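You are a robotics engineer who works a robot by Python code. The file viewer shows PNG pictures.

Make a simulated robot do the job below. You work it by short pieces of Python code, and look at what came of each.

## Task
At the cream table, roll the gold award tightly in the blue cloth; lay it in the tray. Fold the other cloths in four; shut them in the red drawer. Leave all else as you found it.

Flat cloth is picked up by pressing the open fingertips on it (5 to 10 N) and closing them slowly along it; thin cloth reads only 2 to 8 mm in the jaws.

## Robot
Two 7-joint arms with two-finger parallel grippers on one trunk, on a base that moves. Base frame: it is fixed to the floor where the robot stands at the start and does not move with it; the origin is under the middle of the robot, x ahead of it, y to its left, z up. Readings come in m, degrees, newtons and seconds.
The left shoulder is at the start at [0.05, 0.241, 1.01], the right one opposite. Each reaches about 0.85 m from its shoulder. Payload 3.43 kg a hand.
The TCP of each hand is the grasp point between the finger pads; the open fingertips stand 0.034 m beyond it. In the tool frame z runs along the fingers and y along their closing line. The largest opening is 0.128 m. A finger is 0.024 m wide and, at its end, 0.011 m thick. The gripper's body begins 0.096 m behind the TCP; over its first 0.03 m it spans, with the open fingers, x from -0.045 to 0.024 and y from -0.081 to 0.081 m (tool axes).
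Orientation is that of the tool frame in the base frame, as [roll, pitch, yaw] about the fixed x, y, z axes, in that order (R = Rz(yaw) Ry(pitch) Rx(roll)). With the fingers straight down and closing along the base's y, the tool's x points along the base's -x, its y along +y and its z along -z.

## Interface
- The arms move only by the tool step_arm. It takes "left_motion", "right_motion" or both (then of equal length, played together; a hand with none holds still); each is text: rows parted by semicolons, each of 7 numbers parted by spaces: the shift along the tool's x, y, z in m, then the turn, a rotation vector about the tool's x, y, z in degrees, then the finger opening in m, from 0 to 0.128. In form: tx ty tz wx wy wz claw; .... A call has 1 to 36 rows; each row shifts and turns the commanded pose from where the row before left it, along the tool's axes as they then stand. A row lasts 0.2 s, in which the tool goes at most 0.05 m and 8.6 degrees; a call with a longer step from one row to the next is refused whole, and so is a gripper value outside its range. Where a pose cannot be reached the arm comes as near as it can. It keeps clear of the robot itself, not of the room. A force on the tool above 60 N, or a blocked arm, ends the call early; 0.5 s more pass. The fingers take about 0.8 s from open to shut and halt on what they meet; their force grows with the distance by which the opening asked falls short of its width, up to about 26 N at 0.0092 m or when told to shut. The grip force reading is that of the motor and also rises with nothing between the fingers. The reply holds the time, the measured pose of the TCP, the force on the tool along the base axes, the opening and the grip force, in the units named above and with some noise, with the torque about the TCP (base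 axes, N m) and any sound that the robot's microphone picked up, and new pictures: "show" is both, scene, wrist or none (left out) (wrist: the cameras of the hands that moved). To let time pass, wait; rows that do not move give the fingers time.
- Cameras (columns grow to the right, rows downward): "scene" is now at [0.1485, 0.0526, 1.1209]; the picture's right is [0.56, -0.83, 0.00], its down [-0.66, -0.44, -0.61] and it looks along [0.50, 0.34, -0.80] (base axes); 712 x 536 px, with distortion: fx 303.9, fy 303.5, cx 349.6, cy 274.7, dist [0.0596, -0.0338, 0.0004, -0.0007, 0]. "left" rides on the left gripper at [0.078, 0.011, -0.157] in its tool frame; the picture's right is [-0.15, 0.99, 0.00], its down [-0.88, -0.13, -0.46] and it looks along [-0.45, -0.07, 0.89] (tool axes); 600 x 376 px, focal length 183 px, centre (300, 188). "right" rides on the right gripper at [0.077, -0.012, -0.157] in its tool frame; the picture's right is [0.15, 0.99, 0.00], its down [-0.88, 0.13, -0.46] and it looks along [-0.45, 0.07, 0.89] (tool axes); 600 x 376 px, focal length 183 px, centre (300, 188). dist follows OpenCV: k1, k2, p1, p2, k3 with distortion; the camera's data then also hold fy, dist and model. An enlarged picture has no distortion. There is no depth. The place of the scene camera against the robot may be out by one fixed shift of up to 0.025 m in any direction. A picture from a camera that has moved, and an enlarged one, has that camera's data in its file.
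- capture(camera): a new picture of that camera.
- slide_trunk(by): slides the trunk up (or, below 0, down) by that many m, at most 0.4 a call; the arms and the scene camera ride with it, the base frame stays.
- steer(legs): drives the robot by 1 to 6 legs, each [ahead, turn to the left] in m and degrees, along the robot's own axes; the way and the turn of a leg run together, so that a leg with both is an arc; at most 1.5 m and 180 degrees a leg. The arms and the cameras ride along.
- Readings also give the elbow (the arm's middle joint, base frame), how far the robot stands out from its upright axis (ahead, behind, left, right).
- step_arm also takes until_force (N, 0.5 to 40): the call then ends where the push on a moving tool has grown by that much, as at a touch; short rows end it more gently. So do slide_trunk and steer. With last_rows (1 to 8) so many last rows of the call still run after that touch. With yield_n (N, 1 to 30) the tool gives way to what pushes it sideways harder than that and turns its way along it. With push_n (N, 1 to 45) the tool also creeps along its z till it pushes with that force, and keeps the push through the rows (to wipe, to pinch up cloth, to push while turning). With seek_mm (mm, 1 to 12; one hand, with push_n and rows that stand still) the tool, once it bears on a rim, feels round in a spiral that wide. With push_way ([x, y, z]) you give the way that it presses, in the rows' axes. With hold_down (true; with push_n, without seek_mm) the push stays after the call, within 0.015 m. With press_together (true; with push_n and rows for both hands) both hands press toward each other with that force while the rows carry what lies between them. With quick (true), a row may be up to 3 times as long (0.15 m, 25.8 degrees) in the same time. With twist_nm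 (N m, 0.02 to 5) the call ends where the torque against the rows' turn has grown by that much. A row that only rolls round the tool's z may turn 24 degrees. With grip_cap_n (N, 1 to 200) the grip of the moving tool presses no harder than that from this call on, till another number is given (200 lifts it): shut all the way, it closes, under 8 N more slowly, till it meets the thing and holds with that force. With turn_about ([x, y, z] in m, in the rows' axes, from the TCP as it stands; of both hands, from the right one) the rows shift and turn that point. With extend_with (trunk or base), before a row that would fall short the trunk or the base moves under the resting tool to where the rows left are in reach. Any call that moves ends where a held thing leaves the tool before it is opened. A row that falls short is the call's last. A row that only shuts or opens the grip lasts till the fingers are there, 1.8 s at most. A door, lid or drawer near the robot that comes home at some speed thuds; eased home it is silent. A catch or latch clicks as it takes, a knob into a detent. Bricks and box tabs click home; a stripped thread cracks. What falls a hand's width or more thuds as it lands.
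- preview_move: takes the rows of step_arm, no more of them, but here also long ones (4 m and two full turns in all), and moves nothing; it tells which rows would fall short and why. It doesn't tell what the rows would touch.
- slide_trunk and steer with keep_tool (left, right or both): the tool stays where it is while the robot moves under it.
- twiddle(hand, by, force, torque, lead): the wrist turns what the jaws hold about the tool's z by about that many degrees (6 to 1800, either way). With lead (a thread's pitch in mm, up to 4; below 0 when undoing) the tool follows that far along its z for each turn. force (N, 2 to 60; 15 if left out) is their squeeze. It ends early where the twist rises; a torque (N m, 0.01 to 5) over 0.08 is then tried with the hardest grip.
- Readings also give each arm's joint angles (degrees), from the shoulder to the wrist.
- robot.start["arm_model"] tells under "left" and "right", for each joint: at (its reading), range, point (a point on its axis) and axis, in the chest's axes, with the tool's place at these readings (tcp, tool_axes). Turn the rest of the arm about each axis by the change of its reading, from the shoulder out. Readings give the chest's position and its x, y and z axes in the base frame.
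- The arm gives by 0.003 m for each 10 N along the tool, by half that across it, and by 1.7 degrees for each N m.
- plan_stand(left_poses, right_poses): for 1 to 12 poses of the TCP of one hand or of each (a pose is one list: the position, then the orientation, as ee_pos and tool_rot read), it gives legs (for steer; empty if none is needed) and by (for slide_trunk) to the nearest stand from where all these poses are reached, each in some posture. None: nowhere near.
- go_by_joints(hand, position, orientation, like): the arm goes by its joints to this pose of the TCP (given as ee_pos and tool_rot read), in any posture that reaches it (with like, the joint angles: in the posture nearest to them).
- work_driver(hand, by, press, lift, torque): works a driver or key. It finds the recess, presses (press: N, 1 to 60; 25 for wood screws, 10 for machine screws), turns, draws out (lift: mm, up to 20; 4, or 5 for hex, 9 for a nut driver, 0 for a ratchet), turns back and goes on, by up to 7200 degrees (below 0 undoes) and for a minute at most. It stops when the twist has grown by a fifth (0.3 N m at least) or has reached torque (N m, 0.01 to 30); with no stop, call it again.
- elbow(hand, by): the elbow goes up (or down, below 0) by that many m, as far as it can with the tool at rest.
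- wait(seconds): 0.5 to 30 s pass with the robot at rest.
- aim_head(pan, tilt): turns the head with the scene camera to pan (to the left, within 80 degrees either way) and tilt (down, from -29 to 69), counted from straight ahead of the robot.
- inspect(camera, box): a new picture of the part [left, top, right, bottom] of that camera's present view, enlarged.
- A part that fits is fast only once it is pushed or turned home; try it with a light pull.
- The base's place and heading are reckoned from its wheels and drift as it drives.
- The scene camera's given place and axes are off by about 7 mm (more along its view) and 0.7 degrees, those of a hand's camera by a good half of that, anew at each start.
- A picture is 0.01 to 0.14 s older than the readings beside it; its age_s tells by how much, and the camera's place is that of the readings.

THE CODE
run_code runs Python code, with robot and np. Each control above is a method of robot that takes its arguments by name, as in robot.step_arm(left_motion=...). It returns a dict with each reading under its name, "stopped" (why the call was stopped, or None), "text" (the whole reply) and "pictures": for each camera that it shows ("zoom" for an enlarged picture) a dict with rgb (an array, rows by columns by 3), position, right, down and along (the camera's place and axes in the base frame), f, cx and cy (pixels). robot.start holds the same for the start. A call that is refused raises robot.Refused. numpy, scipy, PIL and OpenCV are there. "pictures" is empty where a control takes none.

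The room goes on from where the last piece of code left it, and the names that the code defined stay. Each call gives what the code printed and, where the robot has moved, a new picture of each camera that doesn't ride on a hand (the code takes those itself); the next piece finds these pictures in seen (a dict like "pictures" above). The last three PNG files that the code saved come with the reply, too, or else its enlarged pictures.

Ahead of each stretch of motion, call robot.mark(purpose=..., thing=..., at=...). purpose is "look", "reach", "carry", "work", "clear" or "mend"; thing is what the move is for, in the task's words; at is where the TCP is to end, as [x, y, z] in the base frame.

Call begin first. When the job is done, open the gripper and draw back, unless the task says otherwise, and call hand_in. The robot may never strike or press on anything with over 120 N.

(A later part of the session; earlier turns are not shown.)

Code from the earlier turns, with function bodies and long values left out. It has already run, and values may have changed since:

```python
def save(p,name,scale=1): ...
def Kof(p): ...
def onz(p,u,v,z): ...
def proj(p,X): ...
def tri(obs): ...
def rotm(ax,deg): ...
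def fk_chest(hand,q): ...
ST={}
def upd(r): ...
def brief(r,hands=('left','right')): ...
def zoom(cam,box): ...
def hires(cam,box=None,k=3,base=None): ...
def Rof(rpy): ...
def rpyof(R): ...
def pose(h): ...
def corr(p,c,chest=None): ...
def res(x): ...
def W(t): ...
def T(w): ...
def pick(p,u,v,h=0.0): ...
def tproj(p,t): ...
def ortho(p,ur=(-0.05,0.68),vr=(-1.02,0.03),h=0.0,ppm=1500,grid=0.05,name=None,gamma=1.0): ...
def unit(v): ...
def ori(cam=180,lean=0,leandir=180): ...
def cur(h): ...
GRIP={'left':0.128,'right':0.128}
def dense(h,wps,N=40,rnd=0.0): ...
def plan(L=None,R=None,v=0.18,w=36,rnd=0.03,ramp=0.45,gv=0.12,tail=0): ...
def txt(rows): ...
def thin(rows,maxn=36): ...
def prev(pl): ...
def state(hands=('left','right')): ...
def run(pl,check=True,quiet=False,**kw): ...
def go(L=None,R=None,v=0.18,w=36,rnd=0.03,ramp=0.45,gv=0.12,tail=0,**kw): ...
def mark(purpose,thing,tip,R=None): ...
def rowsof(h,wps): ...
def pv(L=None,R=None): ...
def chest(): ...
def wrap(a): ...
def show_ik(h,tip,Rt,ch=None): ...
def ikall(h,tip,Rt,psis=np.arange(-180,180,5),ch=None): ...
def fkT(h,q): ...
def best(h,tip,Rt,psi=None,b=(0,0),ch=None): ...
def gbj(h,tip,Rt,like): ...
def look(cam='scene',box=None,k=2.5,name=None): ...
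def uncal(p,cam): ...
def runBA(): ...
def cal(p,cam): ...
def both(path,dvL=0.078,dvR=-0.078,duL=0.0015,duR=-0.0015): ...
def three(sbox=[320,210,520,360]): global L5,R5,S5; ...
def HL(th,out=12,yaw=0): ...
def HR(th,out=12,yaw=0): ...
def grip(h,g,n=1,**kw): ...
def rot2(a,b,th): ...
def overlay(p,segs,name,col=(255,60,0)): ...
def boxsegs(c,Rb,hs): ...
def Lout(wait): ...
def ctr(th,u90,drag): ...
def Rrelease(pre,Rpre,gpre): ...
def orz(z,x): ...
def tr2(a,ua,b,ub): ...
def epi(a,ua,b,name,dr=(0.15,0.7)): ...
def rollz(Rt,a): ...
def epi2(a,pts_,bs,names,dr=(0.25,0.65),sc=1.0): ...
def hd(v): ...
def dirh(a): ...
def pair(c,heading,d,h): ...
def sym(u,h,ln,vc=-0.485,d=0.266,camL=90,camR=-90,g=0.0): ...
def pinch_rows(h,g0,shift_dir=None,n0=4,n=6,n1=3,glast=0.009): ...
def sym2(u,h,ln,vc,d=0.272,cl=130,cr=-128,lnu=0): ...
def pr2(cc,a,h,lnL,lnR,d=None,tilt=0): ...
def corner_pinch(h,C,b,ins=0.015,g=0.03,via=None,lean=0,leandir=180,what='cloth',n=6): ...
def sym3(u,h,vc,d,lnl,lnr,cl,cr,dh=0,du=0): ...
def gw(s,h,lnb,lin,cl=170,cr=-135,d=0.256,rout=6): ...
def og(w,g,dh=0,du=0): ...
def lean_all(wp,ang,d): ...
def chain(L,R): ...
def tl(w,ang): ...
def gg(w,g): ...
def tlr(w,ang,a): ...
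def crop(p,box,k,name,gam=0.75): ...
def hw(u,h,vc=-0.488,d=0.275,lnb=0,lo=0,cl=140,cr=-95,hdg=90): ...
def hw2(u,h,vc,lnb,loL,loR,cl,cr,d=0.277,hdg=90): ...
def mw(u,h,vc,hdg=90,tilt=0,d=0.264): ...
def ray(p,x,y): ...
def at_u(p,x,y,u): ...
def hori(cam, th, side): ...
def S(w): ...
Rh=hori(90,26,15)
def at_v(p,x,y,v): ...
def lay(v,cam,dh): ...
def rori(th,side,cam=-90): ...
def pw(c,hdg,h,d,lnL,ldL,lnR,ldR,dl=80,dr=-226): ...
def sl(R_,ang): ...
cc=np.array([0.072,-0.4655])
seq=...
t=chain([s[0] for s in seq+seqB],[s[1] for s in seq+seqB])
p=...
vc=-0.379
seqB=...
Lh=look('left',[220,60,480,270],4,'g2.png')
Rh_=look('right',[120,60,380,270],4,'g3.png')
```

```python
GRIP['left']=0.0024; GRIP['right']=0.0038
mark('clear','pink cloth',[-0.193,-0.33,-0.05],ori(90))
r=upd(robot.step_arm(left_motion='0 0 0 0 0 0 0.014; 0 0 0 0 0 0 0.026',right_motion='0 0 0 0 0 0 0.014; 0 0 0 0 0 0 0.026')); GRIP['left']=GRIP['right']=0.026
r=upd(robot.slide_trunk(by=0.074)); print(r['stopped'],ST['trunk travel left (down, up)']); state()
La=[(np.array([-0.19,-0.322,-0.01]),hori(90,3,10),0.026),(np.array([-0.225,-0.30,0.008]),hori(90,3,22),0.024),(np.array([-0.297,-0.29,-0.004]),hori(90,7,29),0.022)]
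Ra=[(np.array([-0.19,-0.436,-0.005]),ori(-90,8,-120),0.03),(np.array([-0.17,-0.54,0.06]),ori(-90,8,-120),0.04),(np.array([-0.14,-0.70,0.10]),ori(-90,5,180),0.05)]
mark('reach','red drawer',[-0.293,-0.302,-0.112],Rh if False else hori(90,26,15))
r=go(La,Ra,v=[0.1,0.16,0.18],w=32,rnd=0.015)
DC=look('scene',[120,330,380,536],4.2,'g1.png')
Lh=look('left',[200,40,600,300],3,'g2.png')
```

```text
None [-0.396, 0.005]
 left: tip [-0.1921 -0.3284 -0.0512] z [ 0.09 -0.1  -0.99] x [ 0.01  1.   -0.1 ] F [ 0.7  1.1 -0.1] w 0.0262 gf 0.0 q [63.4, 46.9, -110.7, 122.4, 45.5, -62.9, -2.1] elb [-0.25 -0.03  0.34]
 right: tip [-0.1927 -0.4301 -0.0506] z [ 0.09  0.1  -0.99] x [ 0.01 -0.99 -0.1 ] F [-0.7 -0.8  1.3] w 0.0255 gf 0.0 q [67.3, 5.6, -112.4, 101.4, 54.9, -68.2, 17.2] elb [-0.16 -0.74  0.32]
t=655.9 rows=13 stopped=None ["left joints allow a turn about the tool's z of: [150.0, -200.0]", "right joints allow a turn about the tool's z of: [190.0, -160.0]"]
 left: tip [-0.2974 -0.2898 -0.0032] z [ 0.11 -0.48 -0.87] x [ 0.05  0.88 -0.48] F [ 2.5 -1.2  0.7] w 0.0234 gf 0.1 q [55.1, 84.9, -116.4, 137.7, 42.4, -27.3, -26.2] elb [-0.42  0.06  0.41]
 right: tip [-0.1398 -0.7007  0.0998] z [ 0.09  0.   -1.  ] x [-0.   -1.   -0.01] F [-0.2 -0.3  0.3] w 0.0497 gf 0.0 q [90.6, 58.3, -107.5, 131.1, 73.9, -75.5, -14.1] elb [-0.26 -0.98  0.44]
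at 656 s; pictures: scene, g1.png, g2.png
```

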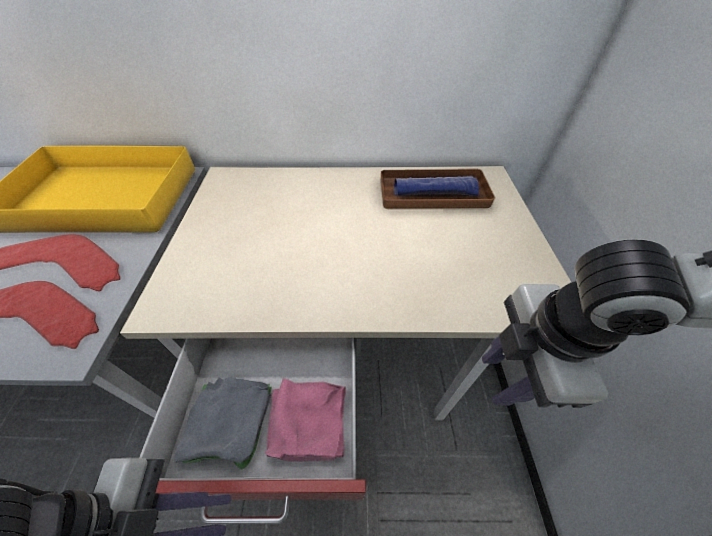

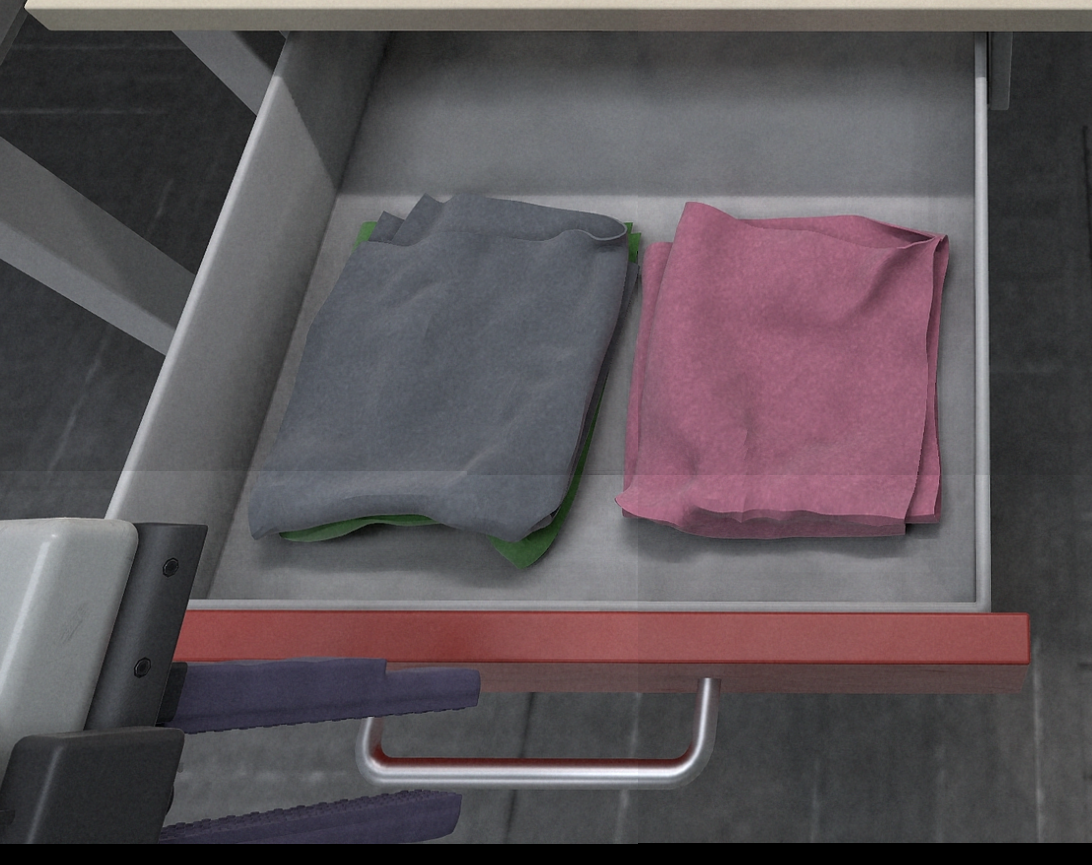

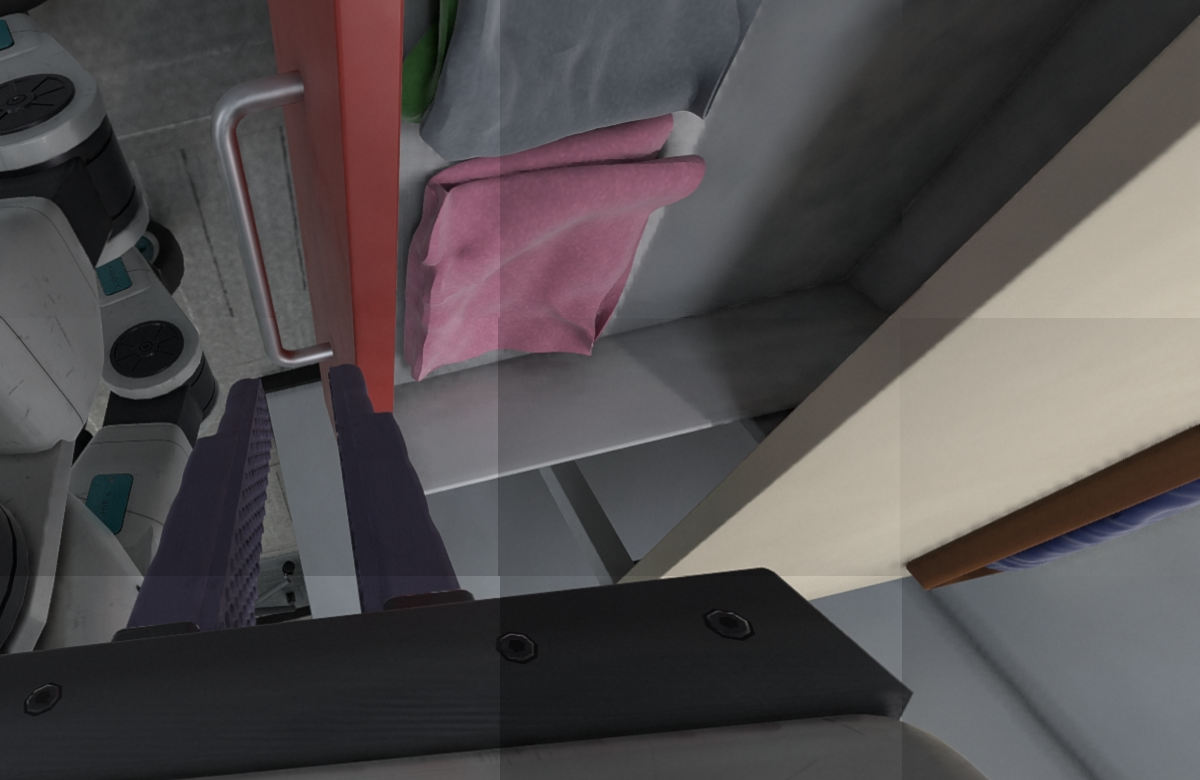

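```python
print(state())
print(cur('left')[0], cur('right')[0], GRIP)
```

```text
 left: tip [-0.2974 -0.2898 -0.0032] z [ 0.11 -0.48 -0.87] x [ 0.05  0.88 -0.48] F [ 2.5 -1.2  0.7] w 0.0234 gf 0.1 q [55.1, 84.9, -116.4, 137.7, 42.4, -27.3, -26.2] elb [-0.42  0.06  0.41]
 right: tip [-0.1398 -0.7007  0.0998] z [ 0.09  0.   -1.  ] x [-0.   -1.   -0.01] F [-0.2 -0.3  0.3] w 0.0497 gf 0.0 q [90.6, 58.3, -107.5, 131.1, 73.9, -75.5, -14.1] elb [-0.26 -0.98  0.44]
None
[-0.2974 -0.2898 -0.0032] [-0.1398 -0.7007  0.0998] {'left': 0.022, 'right': 0.05}
at 656 s; pictures: none, as the robot has not moved
```

```python
p=look('scene',None,2,'s1.png')
p2=look('left',None,2,'l1.png')
Rh=hori(90,26,15)
Rp=hori(90,25,25)
print(Rh[:,2], Rh[:,1])
res=chain([((-0.309,-0.294,-0.089),Rp,0.022),((-0.294,-0.302,-0.112),Rh,0.022),((-0.2,-0.302,-0.112),Rh,0.022),((-0.1,-0.302,-0.112),Rh,0.022),((-0.021,-0.3026,-0.112),Rh,0.022)],None)
print(res if not isinstance(res,dict) else res.get('text'))
```

```text
[ 0.4234 -0.2588 -0.8682] [ 0.8988 -0.      0.4384]
every row is in reach
at 656 s; pictures: scene, s1.png, l1.png
```

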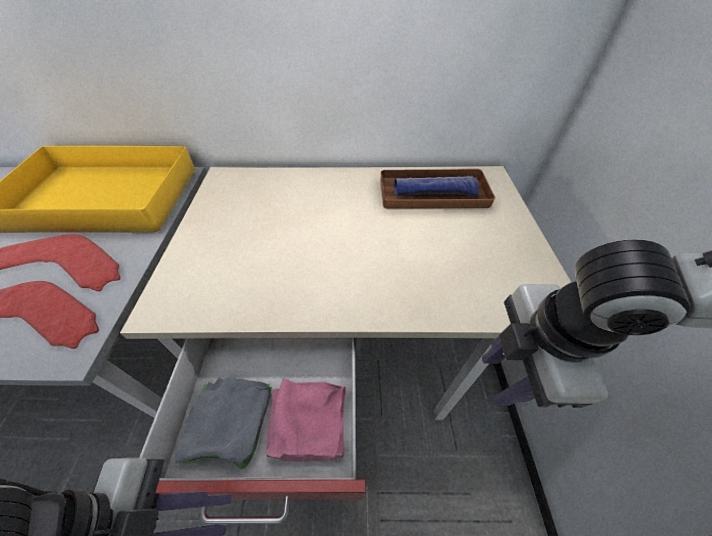

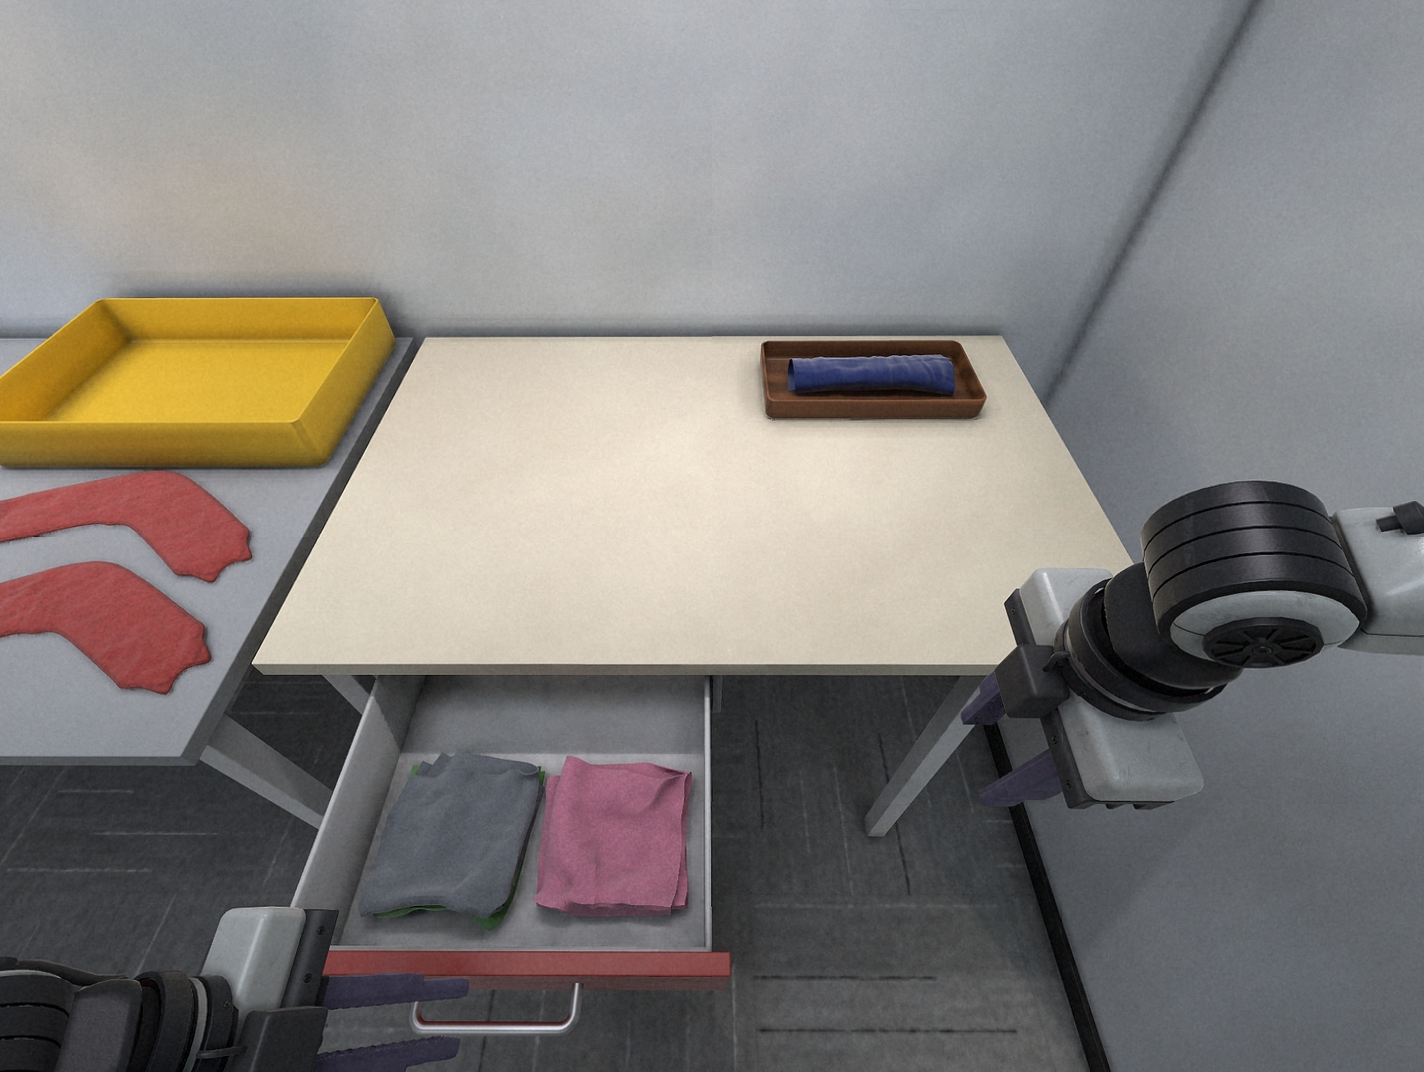

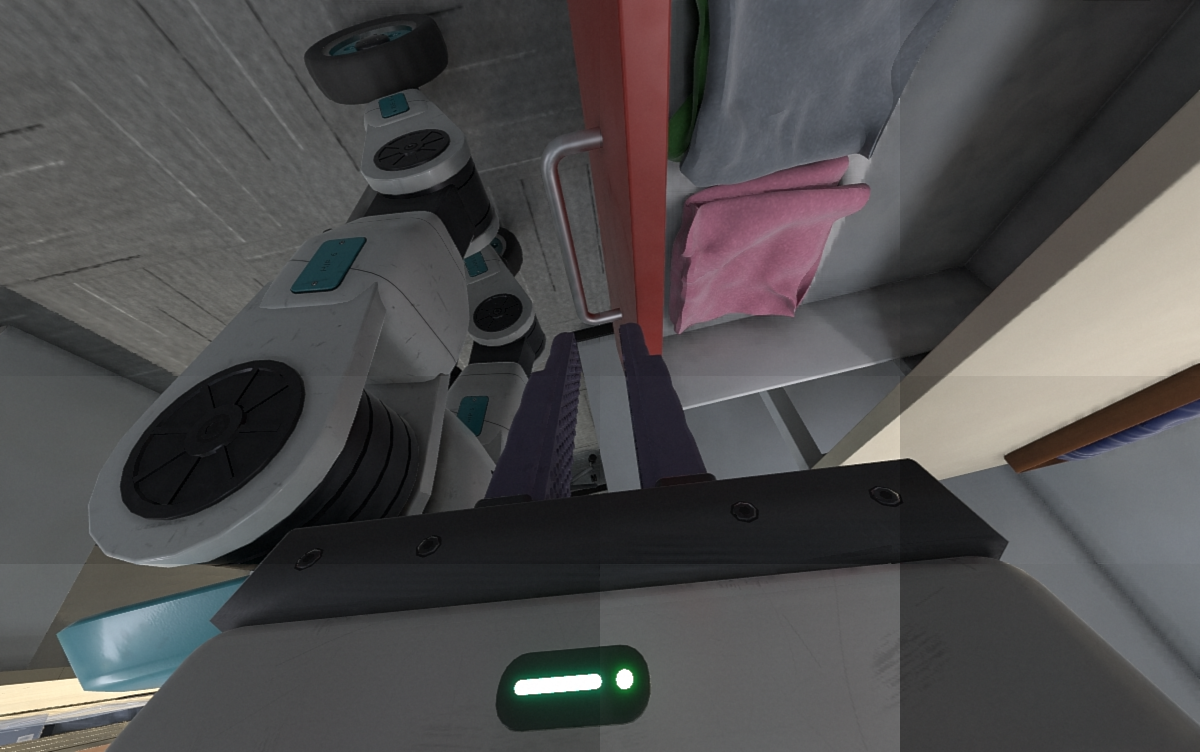

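```python
for xy in [(440,1029),(495,1029),(550,1029)]: print('scene bar',pick(p,*xy,-0.098))
for xy in [(400,975),(600,975),(728,976)]: print('scene panel top near edge',pick(p,*xy,-0.033))
for xy in [(556,190),(568,245),(578,295)]: print('hand bar',pick(p2,*xy,-0.098))
for xy in [(620,50),(628,170),(637,310)]: print('hand panel',pick(p2,*xy,-0.033))
```

```text
scene bar [-0.3029 -0.2504 -0.098 ]
scene bar [-0.3028 -0.2982 -0.098 ]
scene bar [-0.3027 -0.346  -0.098 ]
scene panel top near edge [-0.2698 -0.2302 -0.033 ]
scene panel top near edge [-0.2694 -0.3943 -0.033 ]
scene panel top near edge [-0.2699 -0.4991 -0.033 ]
hand bar [-0.2992 -0.2502 -0.098 ]
hand bar [-0.2997 -0.2894 -0.098 ]
hand bar [-0.3009 -0.3363 -0.098 ]
hand panel [-0.2684 -0.1745 -0.033 ]
hand panel [-0.2681 -0.2141 -0.033 ]
hand panel [-0.2677 -0.299  -0.033 ]
at 656 s; pictures: none, as the robot has not moved
```

```python
G0=np.array((-0.2940,-0.302,-0.112))
mark('reach','handle of the red drawer',G0,Rh)
r=go(L=[((-0.3075,-0.294,-0.080),hori(90,24,22),0.022),(G0,Rh,0.022)],v=[0.12,0.05],rnd=0.012,tail=1)
p2=look('left',None,1.5,'l1.png')
```

```text
t=658.3 rows=11 stopped=None ["left joints allow a turn about the tool's z of: [80.0, -10.0]"]
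 left: tip [-0.2934 -0.3024 -0.1123] z [ 0.42 -0.26 -0.87] x [ 0.12  0.97 -0.24] F [-0.1  0.9  0.5] w 0.0234 gf 0.0 q [24.1, 60.7, -110.0, 123.4, -27.3, -51.6, 21.9] elb [-0.39  0.02  0.29]
at 658 s; pictures: scene, l1.png
```

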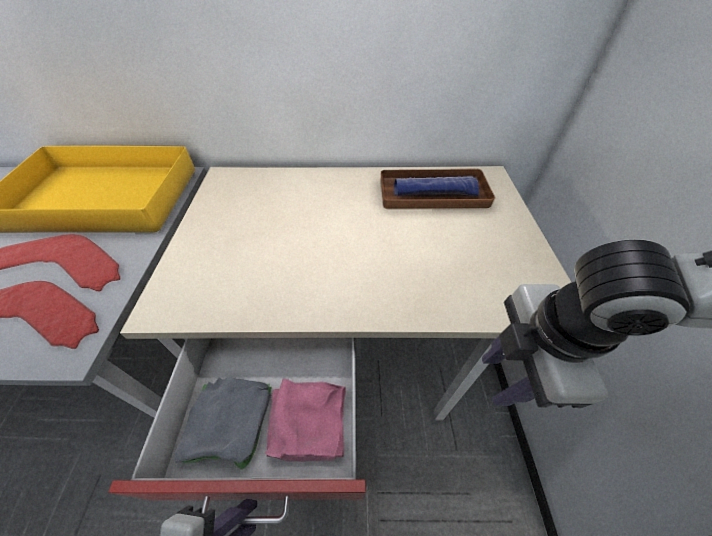

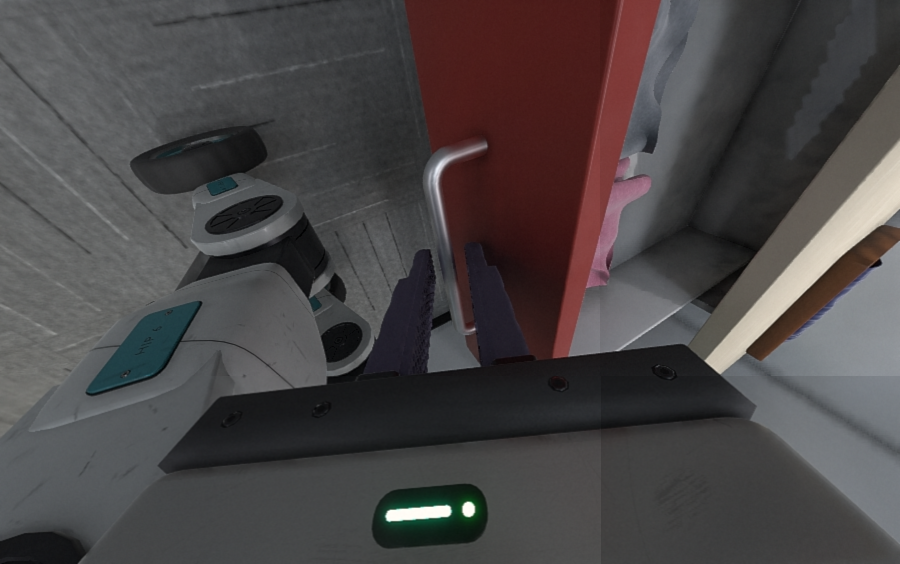

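```python
mark('work','shut the red drawer',(-0.021,-0.3026,-0.112),Rh)
grip('left',0.0)
t,Rn=cur('left')
r=go(L=[((-0.043,t[1],t[2]),Rn,0.0)],v=0.07,ramp=0.7,yield_n=12)
p2=look('left',None,1.5,'l1.png')
```

```text
grip left None 0.0098 26.0 [0.4 1.3 0.9]
t=663.8 rows=22 stopped=None ["left joints allow a turn about the tool's z of: [220.0, -270.0]"]
 left: tip [-0.0514 -0.3028 -0.1126] z [ 0.41 -0.26 -0.87] x [ 0.11  0.97 -0.24] F [-12.8   4.8   5.9] w 0.0098 gf 26.0 q [54.1, 48.0, -107.0, 98.4, 23.2, -32.6, -4.6] elb [-0.27 -0.02  0.31]
at 664 s; pictures: scene, l1.png
```

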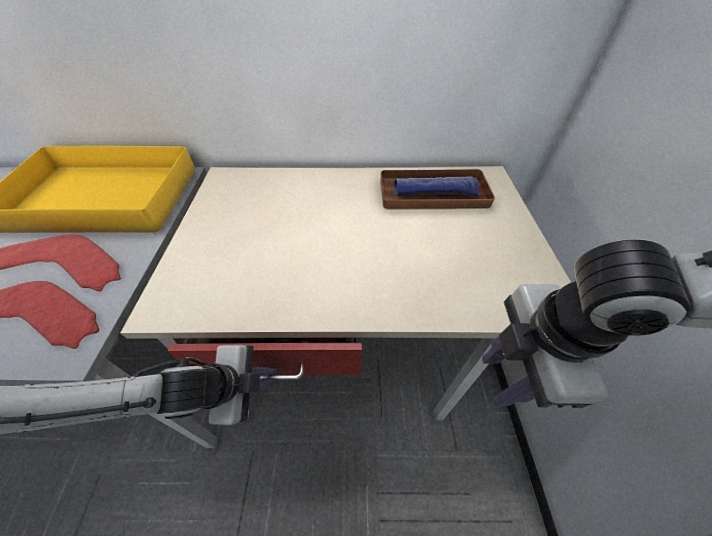

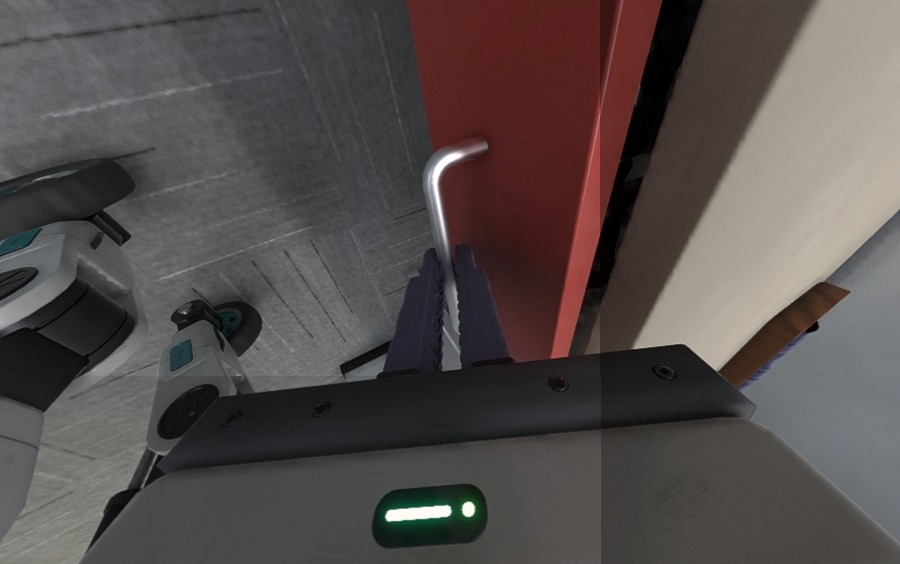

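```python
t,Rn=cur('left')
r=go(L=[((-0.012,t[1],t[2]),Rn,0.0)],v=0.02,ramp=0.3,until_force=12)
print(r['text'])
p2=look('left',None,1.5,'l1.png')
```

```text
t=666.6 rows=12 stopped=stopped in row 11 (left hand): the force on the tool changed by as much as was asked; the commanded pose now lies on the row's line, as far along as the tool got ["left joints allow a turn about the tool's z of: [220.0, -270.0]", 'heard: click', "stopped in row 11 (left hand): the force on the tool changed by as much as was asked; the commanded pose now lies on the row's line, as far along as the tool got"]
 left: tip [-0.0209 -0.3027 -0.1126] z [ 0.41 -0.26 -0.87] x [ 0.1   0.97 -0.24] F [-2.5  1.2  1.4] w 0.0098 gf 26.0 q [57.3, 45.1, -108.2, 93.0, 29.6, -30.1, -8.5] elb [-0.26 -0.04  0.31]
clock: 666.6
left_ee_pos: [0.402, 0.2564, 0.6981]
left_tool_rot: [154.0, 13.7, 96.4]
left_force: [-2.7, 0.6, 1.4]
left_moment: [0.05, 0.01, -0.04]
left_width: 0.0098
left_finger_force: 26.0
left_joint angles: [57.3, 45.1, -108.2, 93.0, 29.6, -30.1, -8.5]
left_elbow: [0.13, 0.46, 1.094]
right_ee_pos: [0.3851, -0.1643, 0.9151]
right_tool_rot: [-174.9, 0.2, -77.6]
right_force: [-0.6, 1.6, -0.9]
right_moment: [-0.19, -0.08, 0.03]
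right_width: 0.0497
right_finger_force: 0.1
right_joint angles: [90.6, 58.3, -107.5, 131.2, 73.9, -75.6, -14.0]
right_elbow: [0.331, -0.46, 1.221]
left joints allow a turn about the tool's z of: [220.0, -270.0]
trunk travel left (down, up): [-0.396, 0.005]
robot x, y, heading: [-0.0065, -0.034, 13.0]
stands out: [0.49, 0.28, 0.52, 0.56]
chest position: [-0.0046, -0.0301, 1.2248]
chest axes: [[0.9739, 0.2268, 0.0002], [-0.2268, 0.9739, -0.0001], [-0.0002, 0.0, 1.0]]
head pan, tilt: [-0.1, 50.1]
heard: click
stopped in row 11 (left hand): the force on the tool changed by as much as was asked; the commanded pose now lies on the row's line, as far along as the tool got
at 667 s; pictures: scene, l1.png
```

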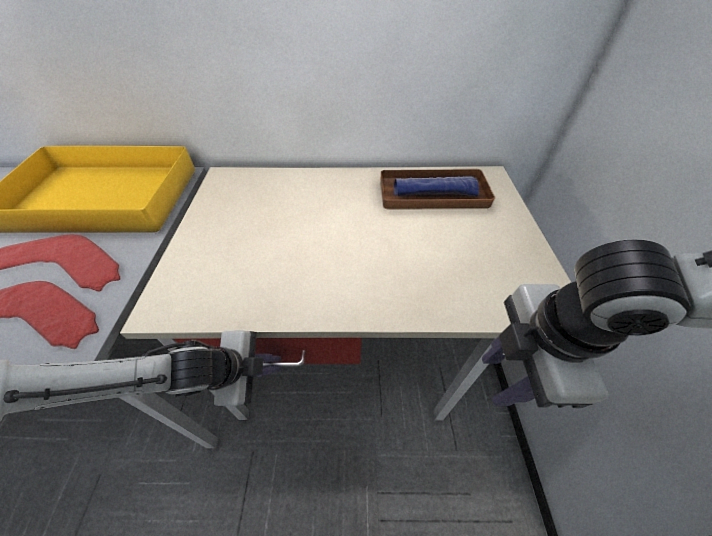

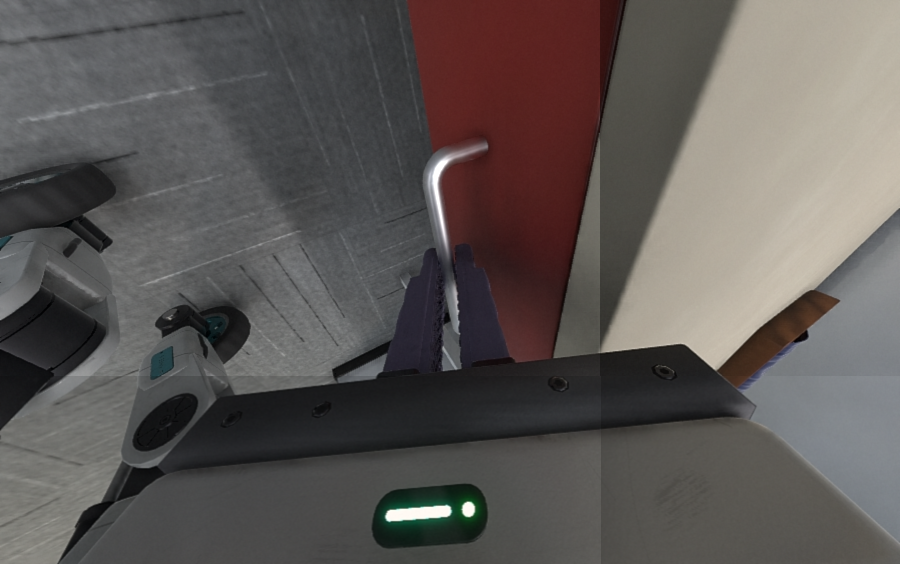

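```python
t,Rn=cur('left'); z=Rn[:,2]
E=np.array((-0.14,-0.22,0.08))
mark('clear','handle of the red drawer',E,Rn)
GRIP['left']=0.0098
grip('left',0.022)
r=go(L=[(t-0.05*z,Rn,0.022),(E,hori(90,20,15),0.05)],v=[0.08,0.18],rnd=0.02)
p=look('scene',None,2,'s1.png')
pz=look('scene',[150,310,390,400],5,'s2.png')
pt=look('scene',[365,155,510,225],6,'s3.png')
```

```text
grip left None 0.0217 0.1 [ 0.4 -0.9 -0.8]
t=670.5 rows=11 stopped=None ["left joints allow a turn about the tool's z of: [130.0, -200.0]"]
 left: tip [-0.1413 -0.2208  0.0784] z [ 0.34 -0.26 -0.9 ] x [ 0.1   0.96 -0.24] F [ 2.3 -0.9 -1.5] w 0.0486 gf 0.1 q [76.8, 86.6, -106.9, 136.7, 56.9, -46.3, -34.3] elb [-0.41  0.06  0.43]
at 670 s; pictures: scene, s1.png, s2.png, s3.png
```

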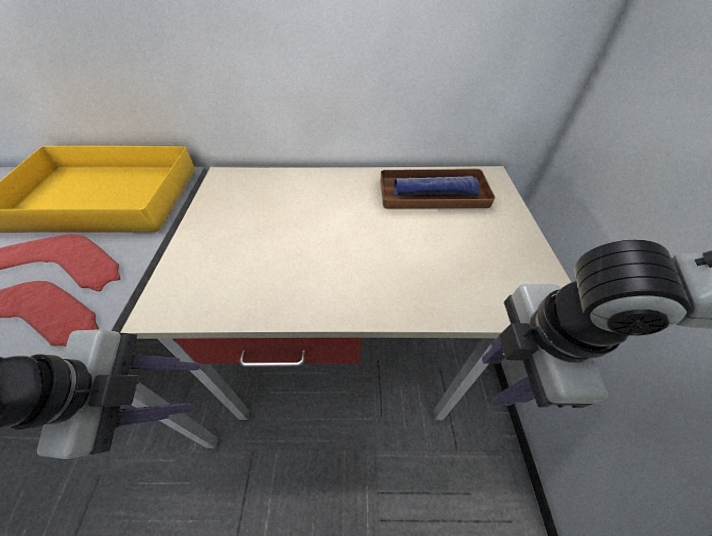

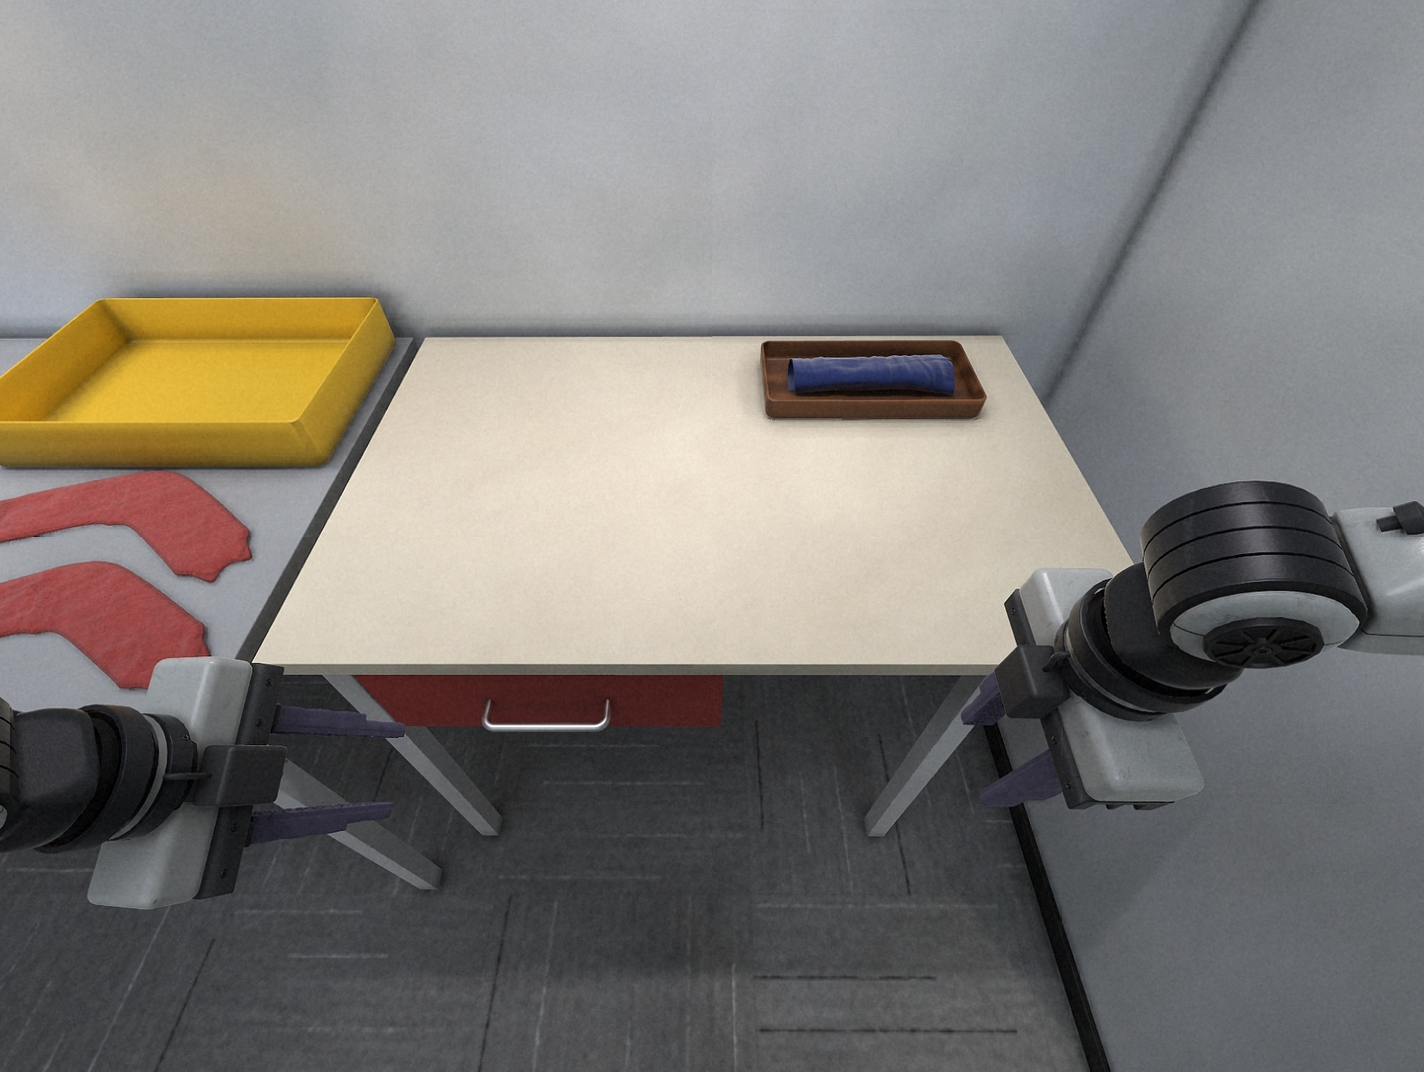

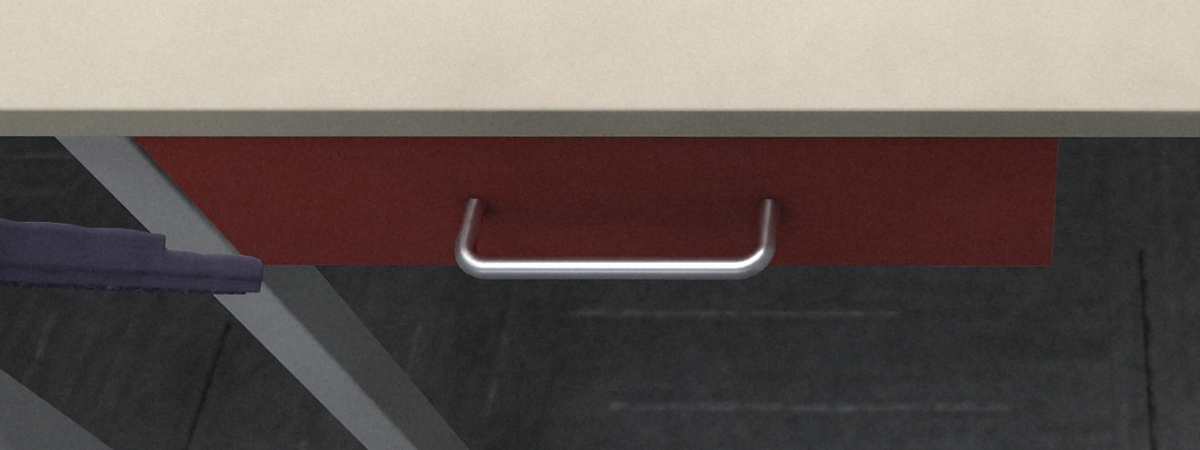

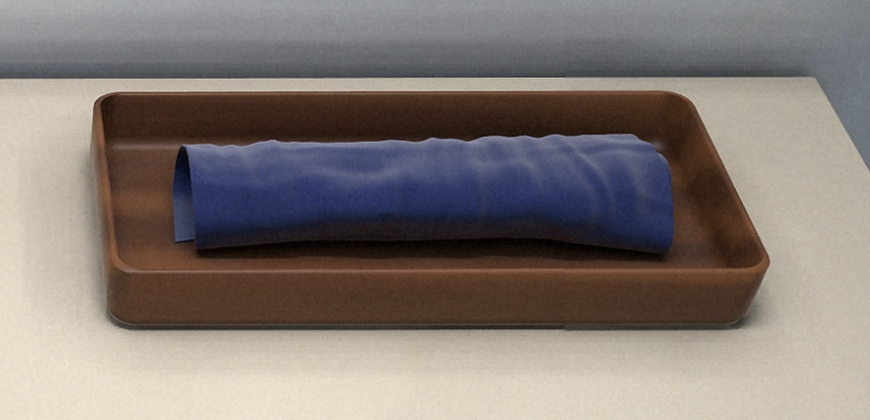

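```python
print(pick(p,548,727,-0.098), pick(p,548,664,0.0))
state()
```

```text
[-0.029 -0.3   -0.098] [-0.0016 -0.3149  0.    ]
 left: tip [-0.1413 -0.2208  0.0784] z [ 0.34 -0.26 -0.9 ] x [ 0.1   0.96 -0.24] F [ 2.3 -0.9 -1.5] w 0.0486 gf 0.1 q [76.8, 86.6, -106.9, 136.7, 56.9, -46.3, -34.3] elb [-0.41  0.06  0.43]
 right: tip [-0.1402 -0.7008  0.1   ] z [ 0.09  0.   -1.  ] x [-0. -1. -0.] F [-0.2  1.8 -0.8] w 0.0497 gf 0.0 q [90.6, 58.3, -107.5, 131.2, 73.9, -75.6, -14.0] elb [-0.26 -0.98  0.44]
at 670 s; pictures: none, as the robot has not moved
```

Request:
hand_in()

```text
Handed in.
```

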